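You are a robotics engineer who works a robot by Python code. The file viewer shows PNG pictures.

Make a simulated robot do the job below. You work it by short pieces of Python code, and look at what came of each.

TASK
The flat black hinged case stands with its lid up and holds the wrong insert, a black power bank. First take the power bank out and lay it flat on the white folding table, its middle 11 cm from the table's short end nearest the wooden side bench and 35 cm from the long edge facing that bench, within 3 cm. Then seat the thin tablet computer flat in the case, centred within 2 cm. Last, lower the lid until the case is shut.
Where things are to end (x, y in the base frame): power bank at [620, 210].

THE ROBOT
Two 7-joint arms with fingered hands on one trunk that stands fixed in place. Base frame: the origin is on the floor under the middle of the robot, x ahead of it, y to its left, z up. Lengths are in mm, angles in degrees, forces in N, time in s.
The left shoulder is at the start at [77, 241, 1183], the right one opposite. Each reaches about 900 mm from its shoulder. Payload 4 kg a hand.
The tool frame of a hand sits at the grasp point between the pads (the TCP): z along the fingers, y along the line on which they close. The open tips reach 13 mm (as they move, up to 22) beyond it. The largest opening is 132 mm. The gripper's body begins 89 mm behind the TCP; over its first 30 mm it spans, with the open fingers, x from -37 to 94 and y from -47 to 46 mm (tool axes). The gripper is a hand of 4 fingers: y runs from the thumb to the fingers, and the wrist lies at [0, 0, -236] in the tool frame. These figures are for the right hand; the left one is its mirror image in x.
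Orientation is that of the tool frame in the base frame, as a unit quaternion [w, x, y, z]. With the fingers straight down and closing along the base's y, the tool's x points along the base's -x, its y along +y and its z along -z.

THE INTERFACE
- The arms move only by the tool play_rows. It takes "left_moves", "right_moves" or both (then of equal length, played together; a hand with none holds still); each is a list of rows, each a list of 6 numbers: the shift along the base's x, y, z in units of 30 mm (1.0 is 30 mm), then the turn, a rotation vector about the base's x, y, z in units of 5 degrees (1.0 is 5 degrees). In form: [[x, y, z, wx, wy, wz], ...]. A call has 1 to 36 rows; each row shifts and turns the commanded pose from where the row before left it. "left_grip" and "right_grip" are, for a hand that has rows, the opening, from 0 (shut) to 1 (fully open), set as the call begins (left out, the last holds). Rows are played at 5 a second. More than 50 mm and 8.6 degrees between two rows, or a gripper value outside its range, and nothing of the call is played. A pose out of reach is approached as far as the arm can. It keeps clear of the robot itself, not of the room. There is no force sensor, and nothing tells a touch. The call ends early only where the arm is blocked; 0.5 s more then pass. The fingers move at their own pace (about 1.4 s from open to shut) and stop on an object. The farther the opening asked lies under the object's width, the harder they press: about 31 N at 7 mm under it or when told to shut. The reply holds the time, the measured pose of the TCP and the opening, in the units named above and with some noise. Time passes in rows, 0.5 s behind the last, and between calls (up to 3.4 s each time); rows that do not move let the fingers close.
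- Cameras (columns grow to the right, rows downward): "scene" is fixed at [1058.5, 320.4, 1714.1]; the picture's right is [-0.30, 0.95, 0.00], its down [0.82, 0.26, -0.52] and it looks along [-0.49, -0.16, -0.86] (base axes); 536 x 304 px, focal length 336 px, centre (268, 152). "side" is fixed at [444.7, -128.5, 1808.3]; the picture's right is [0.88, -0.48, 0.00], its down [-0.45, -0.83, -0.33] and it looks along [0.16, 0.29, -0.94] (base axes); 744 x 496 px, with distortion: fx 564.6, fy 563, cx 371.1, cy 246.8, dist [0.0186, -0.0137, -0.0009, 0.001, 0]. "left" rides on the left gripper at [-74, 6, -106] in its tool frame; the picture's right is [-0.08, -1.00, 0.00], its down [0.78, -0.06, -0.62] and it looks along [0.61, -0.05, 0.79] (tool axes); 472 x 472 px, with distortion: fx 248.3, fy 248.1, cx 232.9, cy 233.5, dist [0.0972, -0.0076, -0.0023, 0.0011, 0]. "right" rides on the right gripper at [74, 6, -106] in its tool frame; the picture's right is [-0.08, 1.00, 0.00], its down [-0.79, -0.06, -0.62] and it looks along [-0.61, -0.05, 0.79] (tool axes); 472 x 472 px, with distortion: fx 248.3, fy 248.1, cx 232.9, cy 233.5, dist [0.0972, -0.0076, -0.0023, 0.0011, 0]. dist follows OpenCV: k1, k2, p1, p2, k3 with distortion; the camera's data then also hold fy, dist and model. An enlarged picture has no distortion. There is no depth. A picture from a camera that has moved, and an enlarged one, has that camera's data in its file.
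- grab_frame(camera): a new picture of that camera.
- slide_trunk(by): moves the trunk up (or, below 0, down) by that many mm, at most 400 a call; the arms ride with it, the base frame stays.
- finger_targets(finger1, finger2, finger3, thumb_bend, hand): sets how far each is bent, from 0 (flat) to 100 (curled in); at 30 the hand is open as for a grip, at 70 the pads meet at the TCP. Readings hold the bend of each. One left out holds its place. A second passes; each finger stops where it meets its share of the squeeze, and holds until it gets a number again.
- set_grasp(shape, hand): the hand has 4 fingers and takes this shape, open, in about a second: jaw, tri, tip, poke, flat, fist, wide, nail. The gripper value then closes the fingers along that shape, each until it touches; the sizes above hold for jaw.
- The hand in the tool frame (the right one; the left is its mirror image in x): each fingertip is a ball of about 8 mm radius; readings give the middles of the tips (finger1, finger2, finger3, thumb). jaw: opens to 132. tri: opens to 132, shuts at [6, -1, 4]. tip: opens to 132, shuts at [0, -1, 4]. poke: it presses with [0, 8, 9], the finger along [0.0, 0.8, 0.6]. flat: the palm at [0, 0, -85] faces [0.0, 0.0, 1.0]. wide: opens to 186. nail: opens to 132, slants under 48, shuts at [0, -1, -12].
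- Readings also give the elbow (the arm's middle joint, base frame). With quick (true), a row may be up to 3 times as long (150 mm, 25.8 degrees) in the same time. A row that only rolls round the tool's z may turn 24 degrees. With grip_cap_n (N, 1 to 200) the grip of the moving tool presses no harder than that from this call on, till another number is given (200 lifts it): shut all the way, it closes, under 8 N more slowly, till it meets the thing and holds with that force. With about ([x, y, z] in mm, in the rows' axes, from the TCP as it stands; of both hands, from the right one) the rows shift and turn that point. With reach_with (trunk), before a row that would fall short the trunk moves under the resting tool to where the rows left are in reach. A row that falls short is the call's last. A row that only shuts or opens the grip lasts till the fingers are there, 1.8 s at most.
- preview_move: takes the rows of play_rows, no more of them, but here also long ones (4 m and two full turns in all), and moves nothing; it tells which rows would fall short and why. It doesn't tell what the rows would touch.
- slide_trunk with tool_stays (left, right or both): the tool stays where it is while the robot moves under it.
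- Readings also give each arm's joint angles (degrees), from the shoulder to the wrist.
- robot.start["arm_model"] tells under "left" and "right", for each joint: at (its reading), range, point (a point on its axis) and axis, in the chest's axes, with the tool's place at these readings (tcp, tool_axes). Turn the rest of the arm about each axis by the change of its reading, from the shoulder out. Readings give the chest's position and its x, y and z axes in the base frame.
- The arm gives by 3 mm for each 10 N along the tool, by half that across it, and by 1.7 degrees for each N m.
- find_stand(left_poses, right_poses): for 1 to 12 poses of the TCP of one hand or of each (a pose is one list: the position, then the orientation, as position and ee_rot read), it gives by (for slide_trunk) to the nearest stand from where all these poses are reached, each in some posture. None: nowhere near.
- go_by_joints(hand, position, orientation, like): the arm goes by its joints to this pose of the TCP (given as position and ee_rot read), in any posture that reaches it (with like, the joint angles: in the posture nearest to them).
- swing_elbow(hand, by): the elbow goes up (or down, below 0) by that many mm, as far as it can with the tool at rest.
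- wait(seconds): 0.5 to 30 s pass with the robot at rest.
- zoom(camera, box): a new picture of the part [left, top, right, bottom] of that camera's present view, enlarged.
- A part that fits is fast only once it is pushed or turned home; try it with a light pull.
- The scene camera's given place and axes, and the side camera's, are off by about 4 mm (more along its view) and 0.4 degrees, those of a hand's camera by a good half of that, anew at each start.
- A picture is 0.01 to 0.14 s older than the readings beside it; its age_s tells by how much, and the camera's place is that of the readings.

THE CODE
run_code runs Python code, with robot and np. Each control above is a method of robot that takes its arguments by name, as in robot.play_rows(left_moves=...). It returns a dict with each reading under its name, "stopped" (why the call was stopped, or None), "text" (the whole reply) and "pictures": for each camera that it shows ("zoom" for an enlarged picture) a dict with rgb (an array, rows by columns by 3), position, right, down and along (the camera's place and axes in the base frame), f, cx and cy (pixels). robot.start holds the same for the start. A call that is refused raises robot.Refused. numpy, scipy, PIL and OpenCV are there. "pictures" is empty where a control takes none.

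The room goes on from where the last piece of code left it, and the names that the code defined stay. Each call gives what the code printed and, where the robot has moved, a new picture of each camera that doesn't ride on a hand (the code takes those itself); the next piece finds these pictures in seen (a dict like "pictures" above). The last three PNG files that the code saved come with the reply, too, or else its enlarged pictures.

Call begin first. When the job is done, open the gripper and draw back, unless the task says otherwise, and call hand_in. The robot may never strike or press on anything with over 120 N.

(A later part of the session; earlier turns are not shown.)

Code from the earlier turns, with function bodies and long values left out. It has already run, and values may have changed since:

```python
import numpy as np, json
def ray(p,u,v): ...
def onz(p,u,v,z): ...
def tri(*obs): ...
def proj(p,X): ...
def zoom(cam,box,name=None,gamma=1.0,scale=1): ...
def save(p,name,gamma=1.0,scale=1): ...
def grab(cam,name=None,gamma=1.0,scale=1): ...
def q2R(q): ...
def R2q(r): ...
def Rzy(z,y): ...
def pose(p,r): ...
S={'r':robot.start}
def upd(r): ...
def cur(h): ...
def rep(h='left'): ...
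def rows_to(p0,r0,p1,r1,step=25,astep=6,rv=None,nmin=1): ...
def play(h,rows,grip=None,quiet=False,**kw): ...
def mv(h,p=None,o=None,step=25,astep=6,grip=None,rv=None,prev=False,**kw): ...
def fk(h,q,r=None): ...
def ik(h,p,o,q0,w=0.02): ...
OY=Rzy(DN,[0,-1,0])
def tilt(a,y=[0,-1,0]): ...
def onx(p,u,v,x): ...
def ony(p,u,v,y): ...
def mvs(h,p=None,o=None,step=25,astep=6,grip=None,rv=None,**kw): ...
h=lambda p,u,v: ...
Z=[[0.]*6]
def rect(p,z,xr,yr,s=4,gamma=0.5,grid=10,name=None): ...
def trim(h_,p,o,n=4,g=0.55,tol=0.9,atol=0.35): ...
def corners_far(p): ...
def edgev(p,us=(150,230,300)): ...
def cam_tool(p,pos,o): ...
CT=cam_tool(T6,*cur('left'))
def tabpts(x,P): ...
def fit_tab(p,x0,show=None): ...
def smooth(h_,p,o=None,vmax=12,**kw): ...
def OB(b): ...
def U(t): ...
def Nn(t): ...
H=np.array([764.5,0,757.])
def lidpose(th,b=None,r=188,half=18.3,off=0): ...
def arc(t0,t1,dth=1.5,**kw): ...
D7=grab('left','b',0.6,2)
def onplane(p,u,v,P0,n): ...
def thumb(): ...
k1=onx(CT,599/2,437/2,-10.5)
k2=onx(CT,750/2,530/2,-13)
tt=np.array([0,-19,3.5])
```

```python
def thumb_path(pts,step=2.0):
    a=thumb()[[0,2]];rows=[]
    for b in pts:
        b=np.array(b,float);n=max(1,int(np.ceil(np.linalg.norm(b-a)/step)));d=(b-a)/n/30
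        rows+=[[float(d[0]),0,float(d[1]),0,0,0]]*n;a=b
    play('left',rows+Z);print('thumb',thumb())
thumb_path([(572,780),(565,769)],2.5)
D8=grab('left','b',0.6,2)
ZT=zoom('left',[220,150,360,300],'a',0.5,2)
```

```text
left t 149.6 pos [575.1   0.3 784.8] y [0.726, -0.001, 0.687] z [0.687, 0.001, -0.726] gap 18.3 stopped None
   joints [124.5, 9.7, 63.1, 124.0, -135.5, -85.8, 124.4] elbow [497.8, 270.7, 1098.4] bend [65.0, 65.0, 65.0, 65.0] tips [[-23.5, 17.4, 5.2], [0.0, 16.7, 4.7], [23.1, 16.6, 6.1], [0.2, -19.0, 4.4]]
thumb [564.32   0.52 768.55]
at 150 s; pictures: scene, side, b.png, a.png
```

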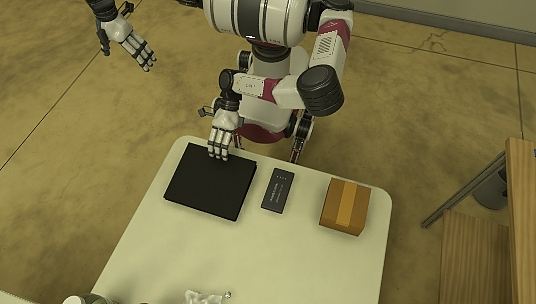

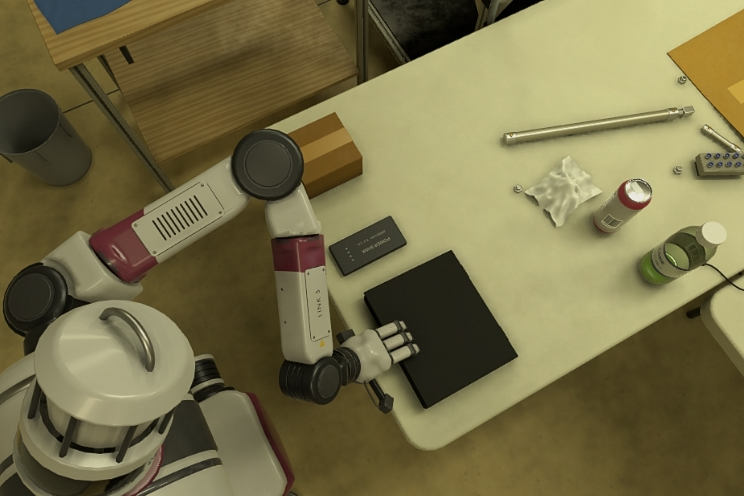

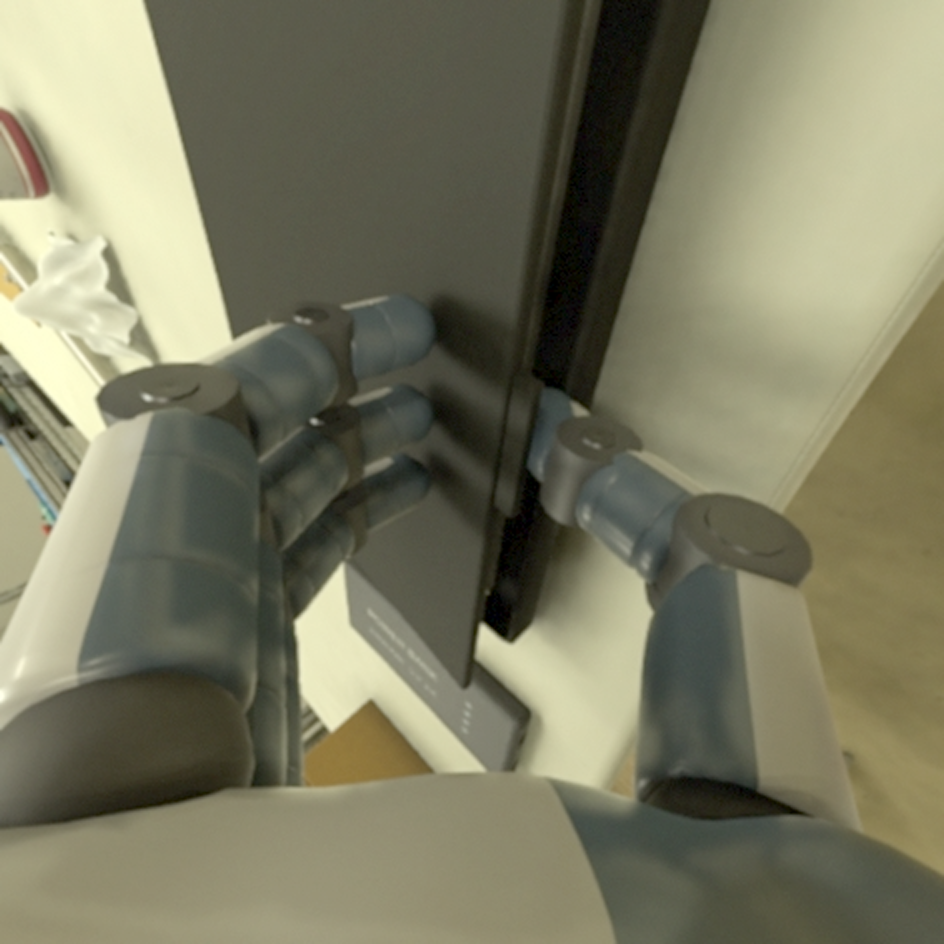

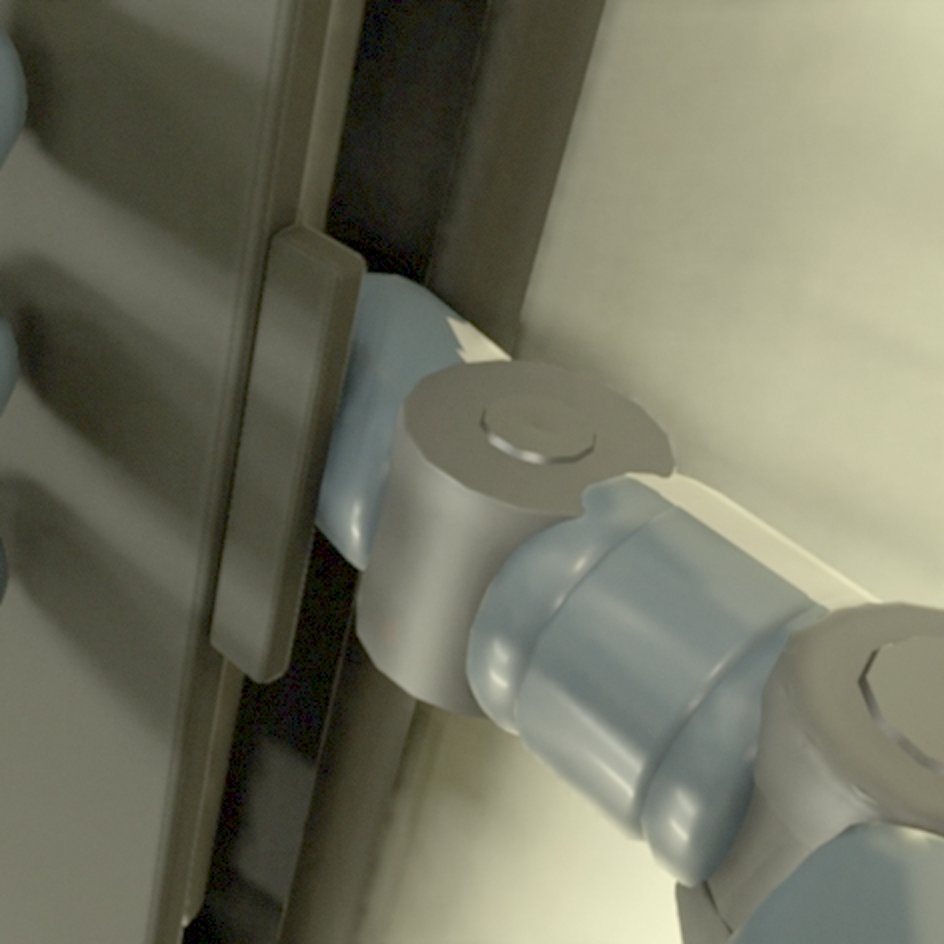

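```python
thumb_path([(559,765.5),(555,761),(553.3,756)],1.2)
D9=grab('left','b',0.6,2)
ZT=zoom('left',[220,150,360,300],'a',0.5,2)
```

```text
left t 153.2 pos [563.8   0.5 770.5] y [0.726, -0.001, 0.687] z [0.687, 0.001, -0.726] gap 18.9 stopped None
   joints [123.1, 8.4, 61.8, 124.8, -137.1, -87.1, 126.8] elbow [500.2, 268.4, 1091.7] bend [65.0, 65.0, 65.0, 64.0] tips [[-23.5, 17.4, 5.2], [0.0, 16.7, 4.7], [23.1, 16.6, 6.1], [0.2, -19.0, 4.4]]
thumb [553.02   0.72 754.25]
at 153 s; pictures: scene, side, b.png, a.png
```

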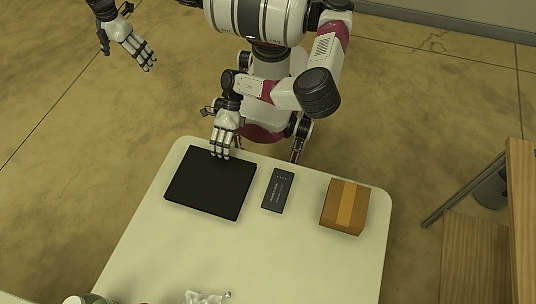

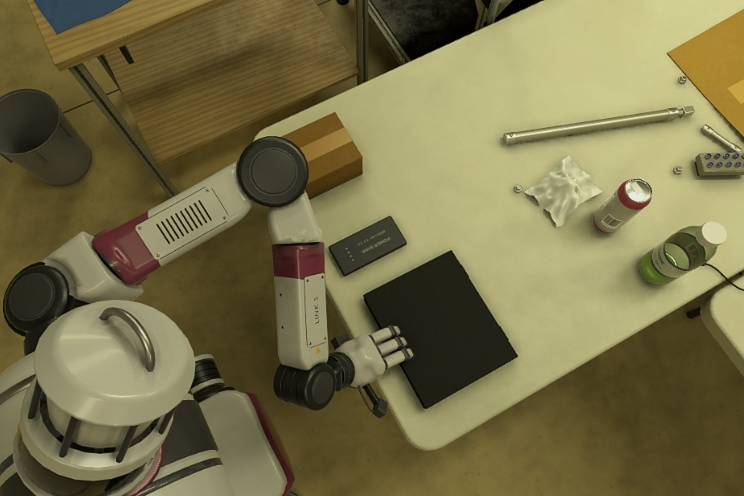

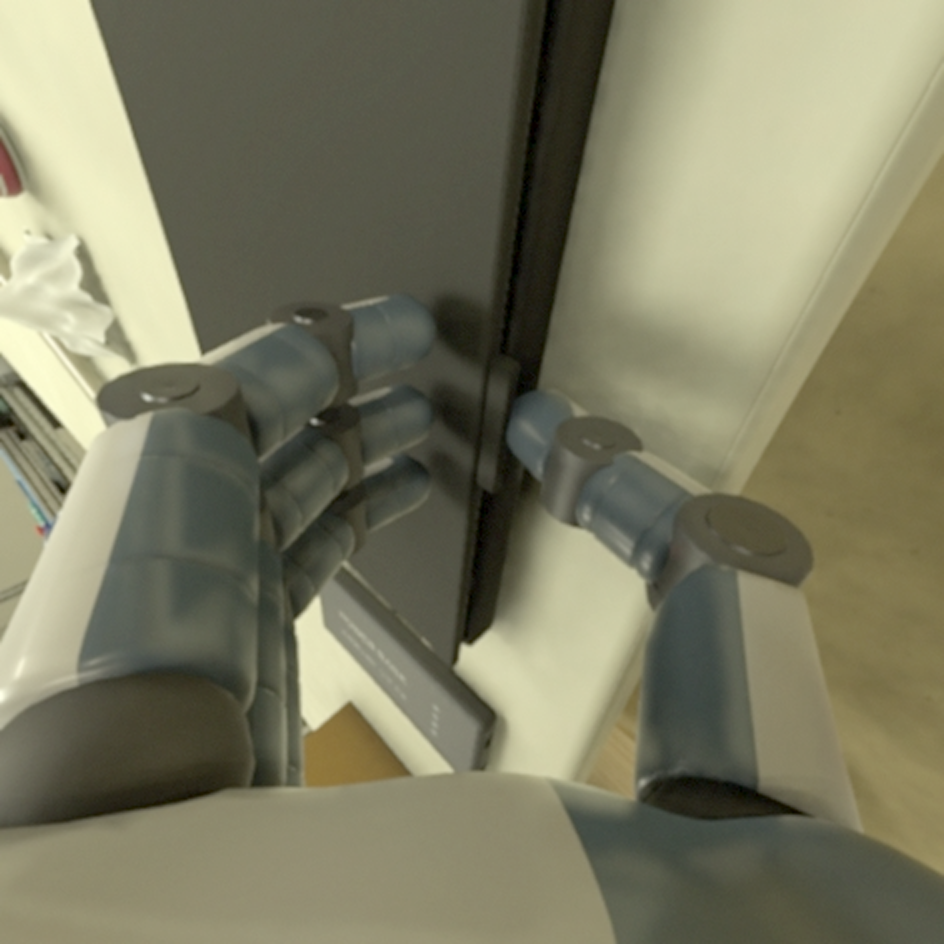

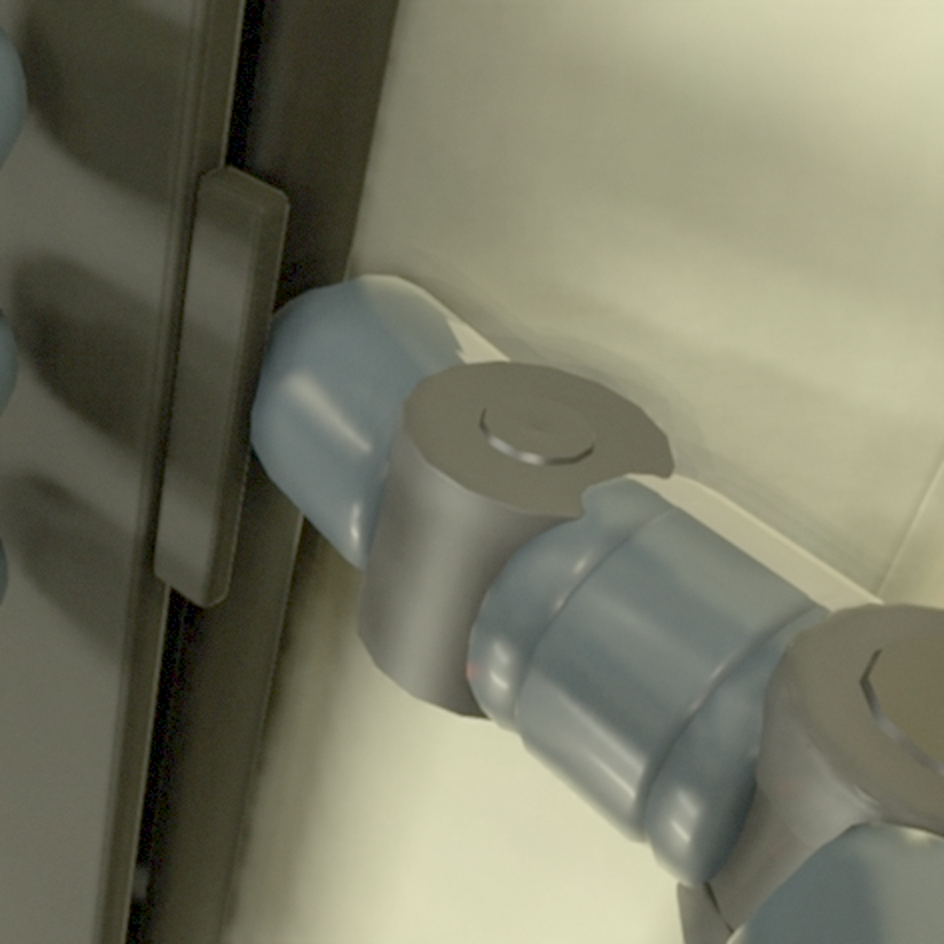

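```python
thumb_path([(552,751.8),(545,751.5)],0.7)
D10=grab('left','b',0.6,2)
ZT=zoom('left',[200,150,340,350],'a',0.5,2)
```

```text
left t 156.5 pos [555.    1.8 770.3] y [0.728, 0.001, 0.686] z [0.686, 0.001, -0.728] gap 19.1 stopped None
   joints [122.9, 8.0, 61.7, 125.9, -137.2, -88.1, 128.0] elbow [498.1, 266.6, 1086.7] bend [65.0, 65.0, 65.0, 64.0] tips [[-23.5, 17.4, 5.2], [0.0, 16.7, 4.7], [23.1, 16.6, 6.1], [-0.5, -19.2, 4.1]]
thumb [543.84   1.28 754.15]
at 157 s; pictures: scene, side, b.png, a.png
```

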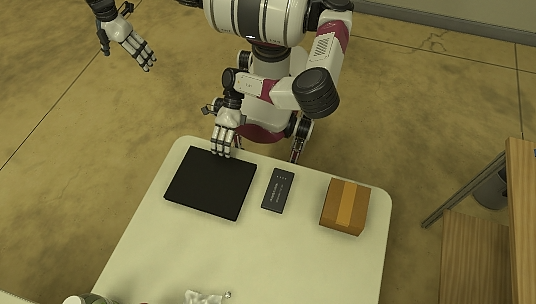

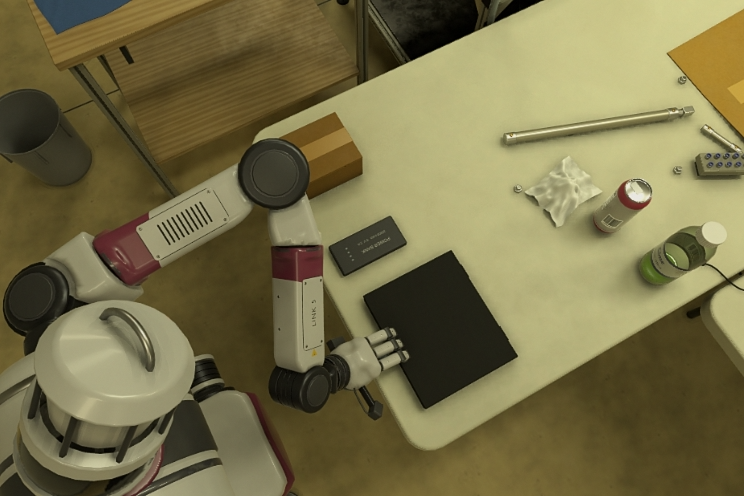

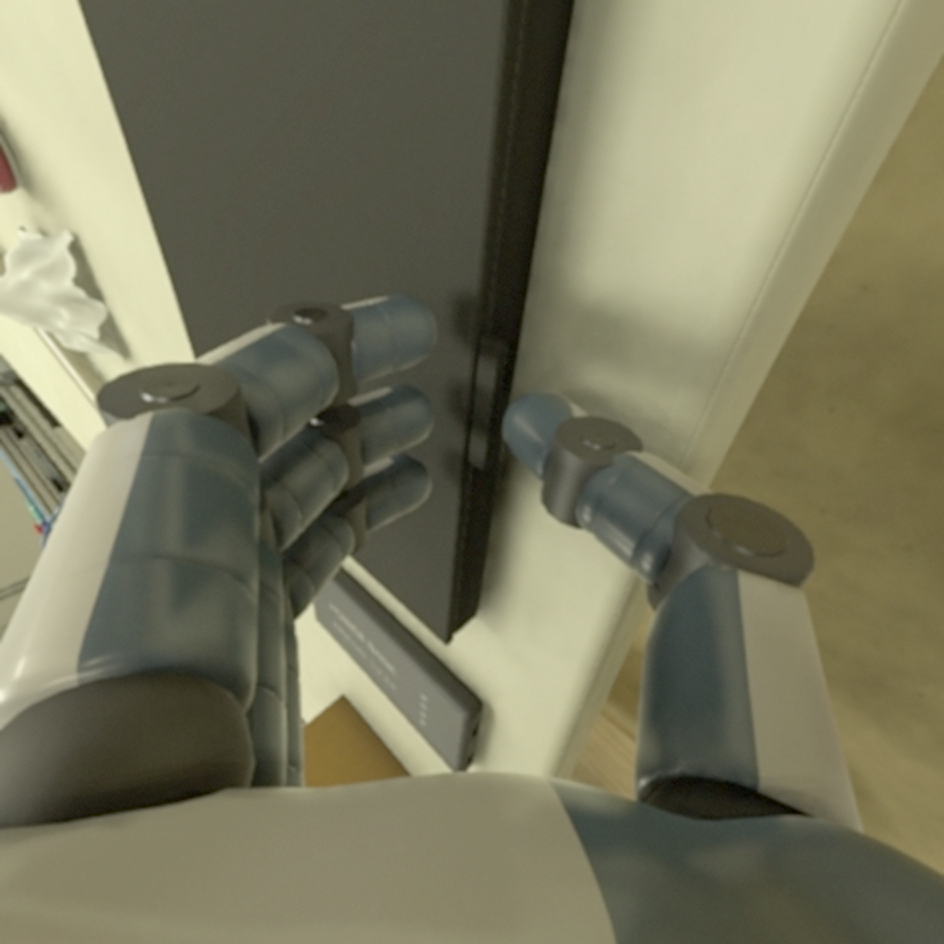

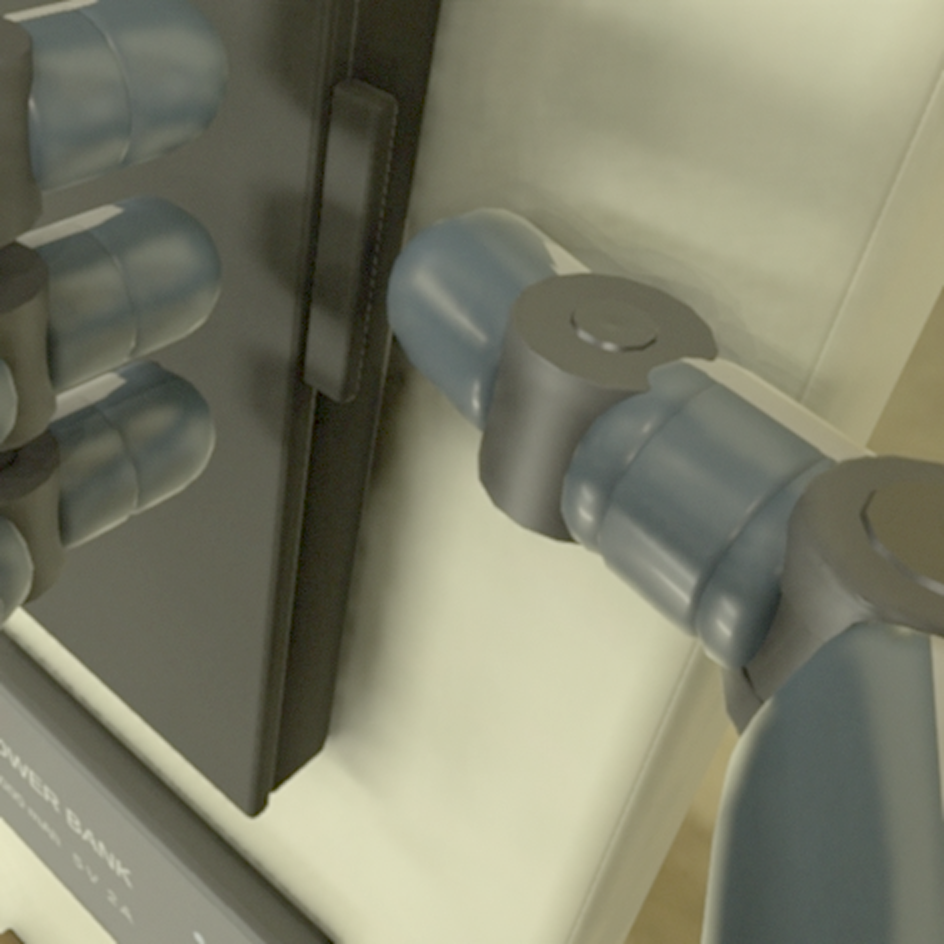

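```python
smooth('left',cur('left')[0]+[-12,0,8],vmax=4)
smooth('left',[540,30,850],vmax=15)
mvs('left',[530,60,850],tilt(15),astep=5)
play('left',Z*2,grip=1.0,grip_cap_n=200)
mvs('left',[500,60,785],tilt(15),step=12)
F1=grab('left','b',0.6,2)
FZ=zoom('left',[130,200,340,330],'a',0.45,2)
```

```text
left t 158.0 pos [543.4   1.3 778.5] y [0.728, 0.001, 0.686] z [0.686, 0.001, -0.728] gap 19.1 stopped None
   joints [123.4, 7.5, 62.5, 127.9, -136.1, -89.9, 129.3] elbow [498.0, 257.3, 1093.2] bend [65.0, 65.0, 65.0, 64.0] tips [[-23.5, 17.4, 5.2], [0.0, 16.7, 4.7], [23.1, 16.6, 6.1], [-0.5, -19.2, 4.1]]
left t 159.9 pos [540.1  28.6 848.9] y [0.726, 0.001, 0.688] z [0.688, 0.002, -0.726] gap 19.1 stopped None
   joints [131.3, 15.1, 69.3, 135.4, -127.5, -90.7, 125.0] elbow [484.4, 304.3, 1143.6] bend [65.0, 65.0, 65.0, 64.0] tips [[-23.5, 17.4, 5.2], [0.0, 16.7, 4.7], [23.1, 16.6, 6.1], [-0.5, -19.2, 4.1]]
left t 164.1 pos [532.3  60.4 851.7] y [0.006, -1.0, -0.003] z [0.256, 0.005, -0.967] gap 19.1 stopped None
   joints [144.4, 23.2, 63.8, 124.4, -89.7, -65.9, 8.2] elbow [447.0, 353.0, 1205.4] bend [65.0, 65.0, 65.0, 64.0] tips [[-23.5, 17.4, 5.2], [0.0, 16.7, 4.7], [23.1, 16.6, 6.1], [-0.5, -19.2, 4.1]]
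left t 165.6 pos [532.1  60.4 851.7] y [0.006, -1.0, 0.001] z [0.256, 0.001, -0.967] gap 131.2 stopped None
   joints [144.4, 23.2, 63.9, 124.4, -89.7, -65.9, 8.3] elbow [447.0, 353.0, 1205.4] bend [30.0, 30.0, 30.0, 30.0] tips [[-23.2, 73.7, 5.2], [0.0, 74.0, 4.9], [23.6, 73.8, 5.1], [-0.1, -74.9, 4.4]]
left t 167.5 pos [499.1  60.7 784.6] y [-0.002, -1.0, -0.0] z [0.256, -0.0, -0.967] gap 131.2 stopped None
   joints [139.2, 19.6, 58.5, 129.8, -102.1, -62.8, 20.6] elbow [469.3, 331.0, 1173.9] bend [30.0, 30.0, 30.0, 30.0] tips [[-23.2, 73.7, 5.2], [0.0, 74.0, 4.9], [23.6, 73.8, 5.1], [-0.1, -74.9, 4.4]]
at 167 s; pictures: scene, side, b.png, a.png
```

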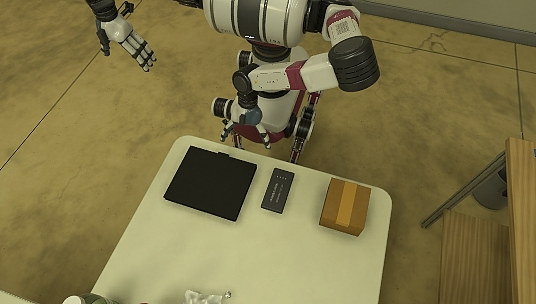

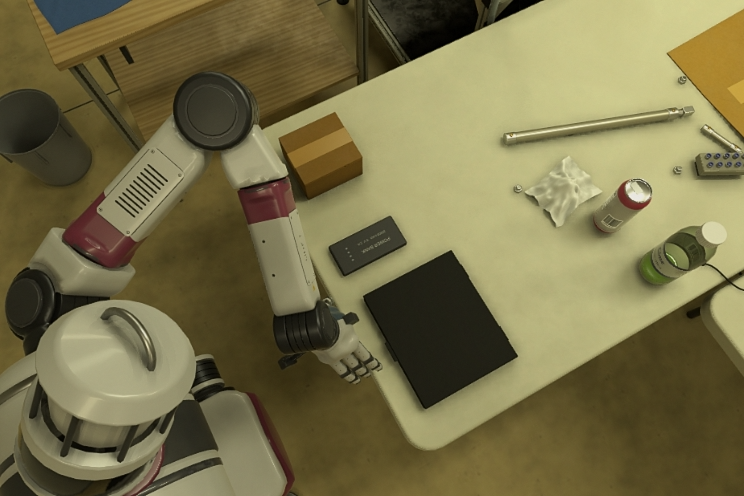

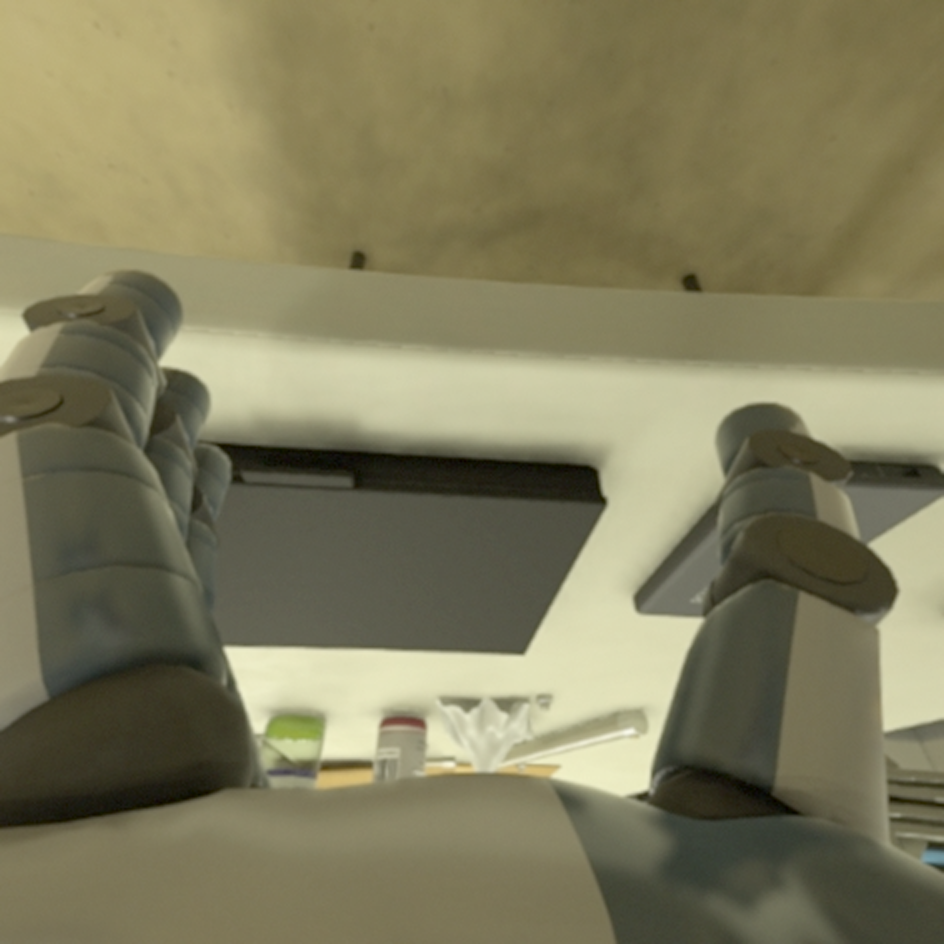

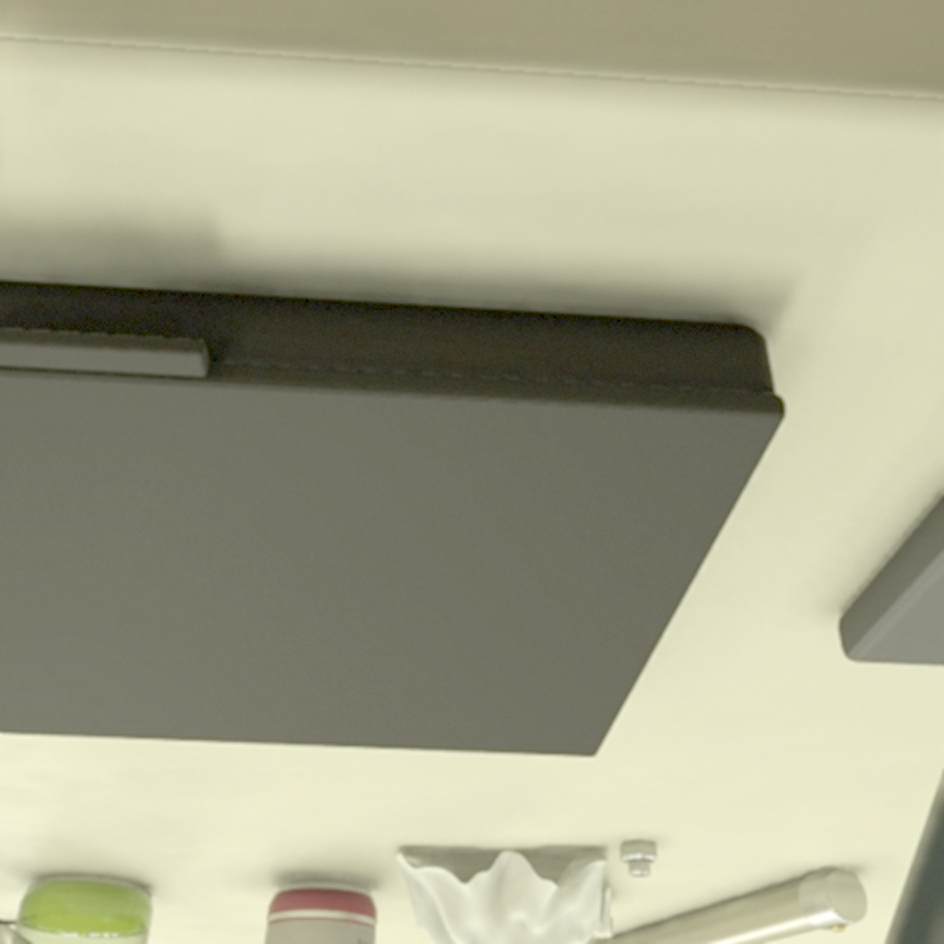

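```python
f=onz(*h(FZ,500,311),740.3);print('foot',f,'seam',onx(*h(FZ,497,378),f[0]),'lid top',onx(*h(FZ,496,396),f[0]))
mvs('left',[500,80,880],tilt(10),step=15)
mvs('left',[540,260,960],OY,step=20)
G=grab('left','a',0.7,2)
rect(G,740.5,[480,800],[100,620],2,0.8,20,'b')
SS=zoom('side',[230,90,540,430],'c',0.8,1.4)
upd(robot.wait(seconds=1.0));rep('left');rep('right')
```

```text
foot [562.01  71.59 740.3 ] seam [562.01  71.05 755.1 ] lid top [562.01  70.88 758.86]
left t 169.4 pos [497.4  80.1 879.9] y [-0.002, -1.0, -0.002] z [0.181, 0.002, -0.983] gap 131.2 stopped None
   joints [147.2, 27.9, 66.3, 127.8, -81.3, -68.3, 4.0] elbow [429.4, 381.0, 1220.9] bend [30.0, 30.0, 30.0, 30.0] tips [[-23.2, 73.7, 5.2], [0.0, 74.0, 4.9], [23.6, 73.8, 5.1], [-0.1, -74.9, 4.4]]
left t 172.1 pos [542.7 260.1 960.5] y [0.0, -1.0, 0.006] z [-0.002, -0.006, -1.0] gap 131.2 stopped None
   joints [154.2, 54.3, 65.3, 114.0, -66.2, -88.8, -35.4] elbow [335.7, 503.8, 1188.9] bend [30.0, 30.0, 30.0, 30.0] tips [[-23.2, 73.7, 5.2], [0.0, 74.0, 4.9], [23.6, 73.8, 5.1], [-0.1, -74.9, 4.4]]
left t 173.1 pos [542.6 259.6 960.3] y [0.0, -1.0, 0.0] z [-0.002, -0.0, -1.0] gap 131.2 stopped None
   joints [154.2, 54.0, 65.2, 113.9, -66.1, -89.0, -35.3] elbow [337.8, 505.4, 1192.4] bend [30.0, 30.0, 30.0, 30.0] tips [[-23.2, 73.7, 5.2], [0.0, 74.0, 4.9], [23.6, 73.8, 5.1], [-0.1, -74.9, 4.4]]
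right t 173.1 pos [ 450.4 -330.7  990.7] y [0.002, 1.0, 0.0] z [0.0, 0.0, -1.0] gap 131.6 stopped None
   joints [156.0, 73.9, 77.1, 126.7, 115.7, 104.6, 145.0] elbow [253.1, -560.5, 1135.1] bend [30.0, 30.0, 30.0, 30.0] tips [[23.2, 74.4, 5.1], [-0.1, 74.0, 5.0], [-22.7, 74.0, 4.7], [-0.2, -74.7, 2.9]]
at 173 s; pictures: scene, side, a.png, b.png, c.png
```

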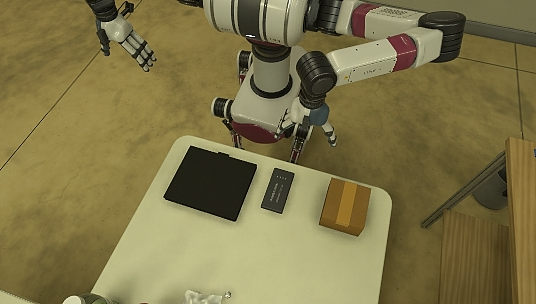

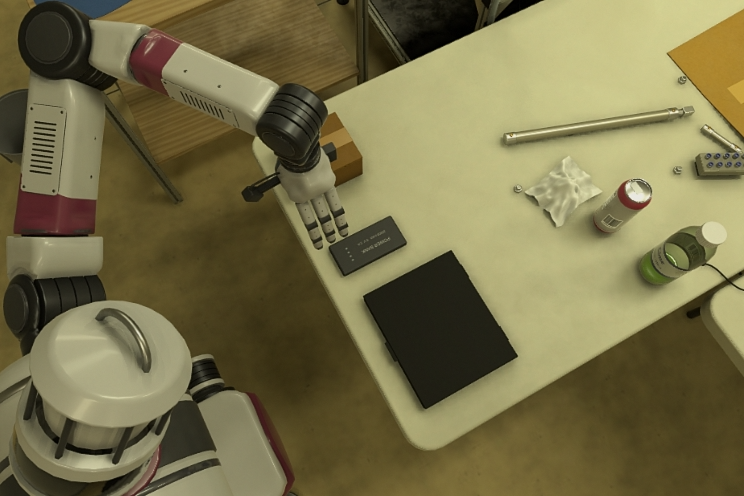

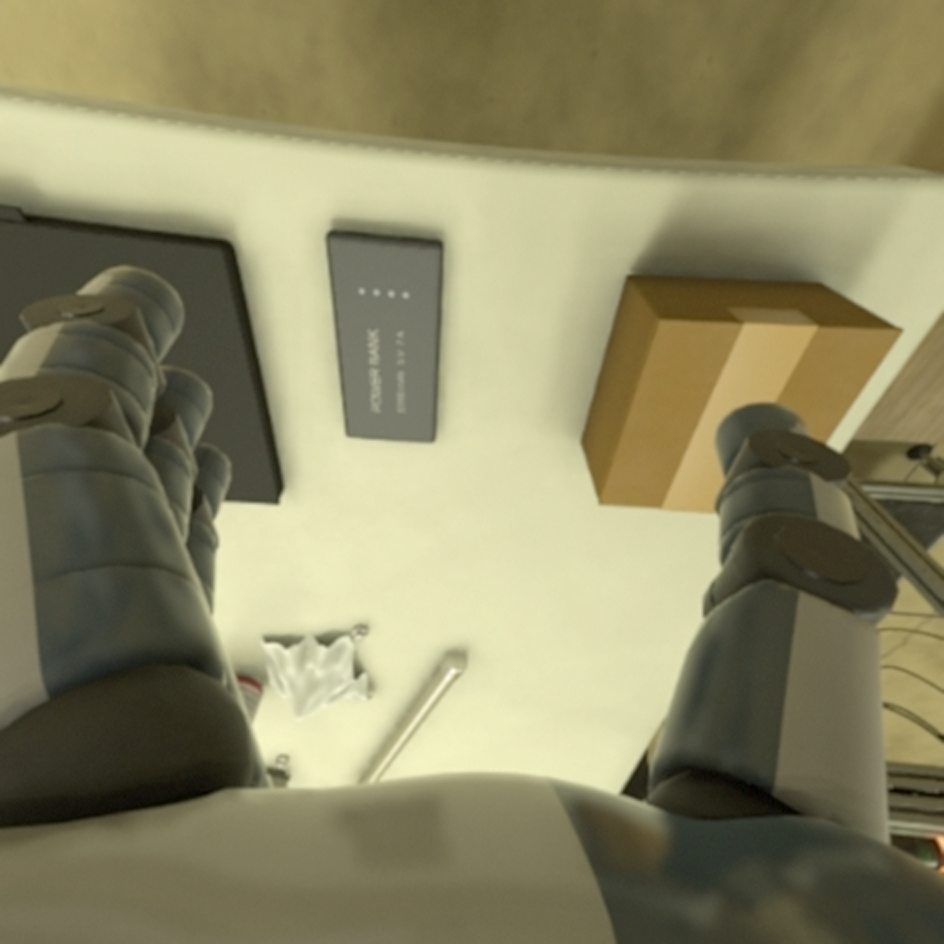

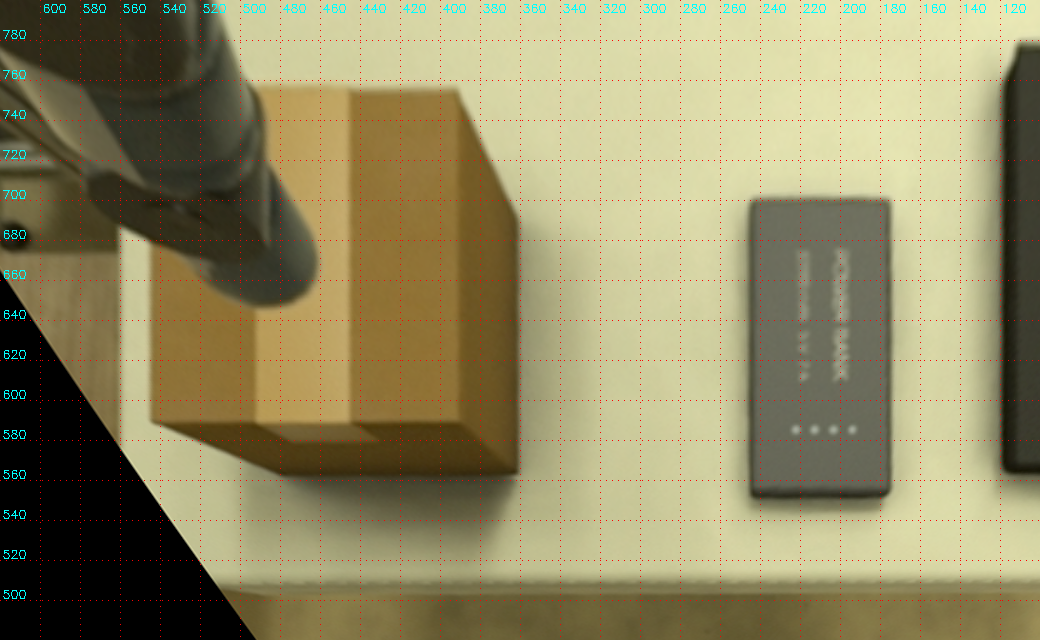

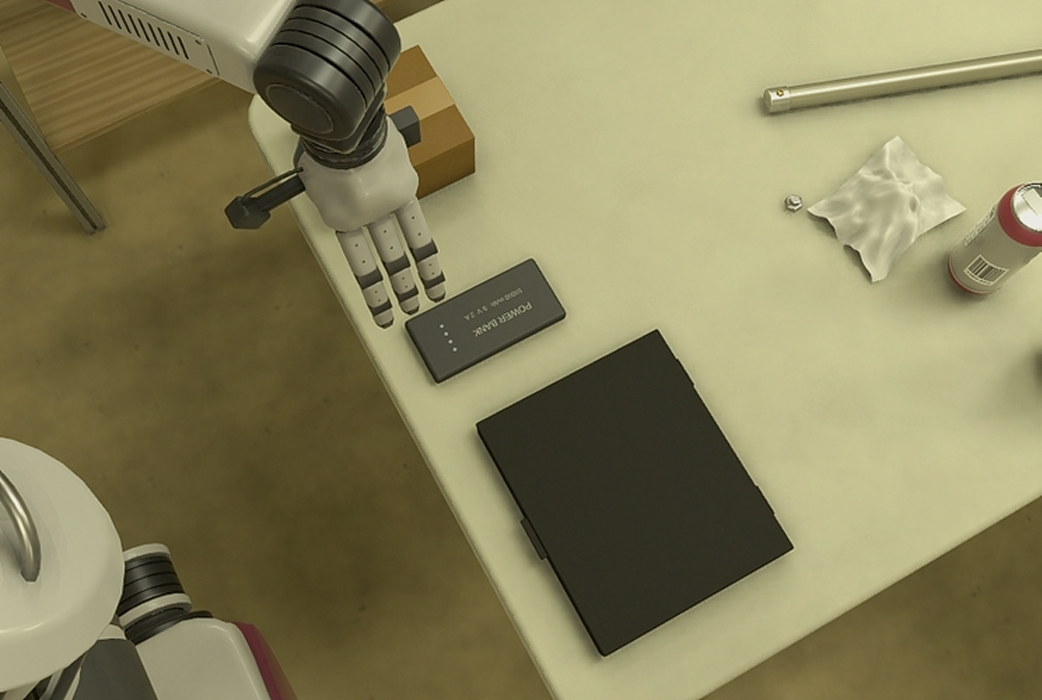

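Request:
hand_in()

```text
Handed in.
```

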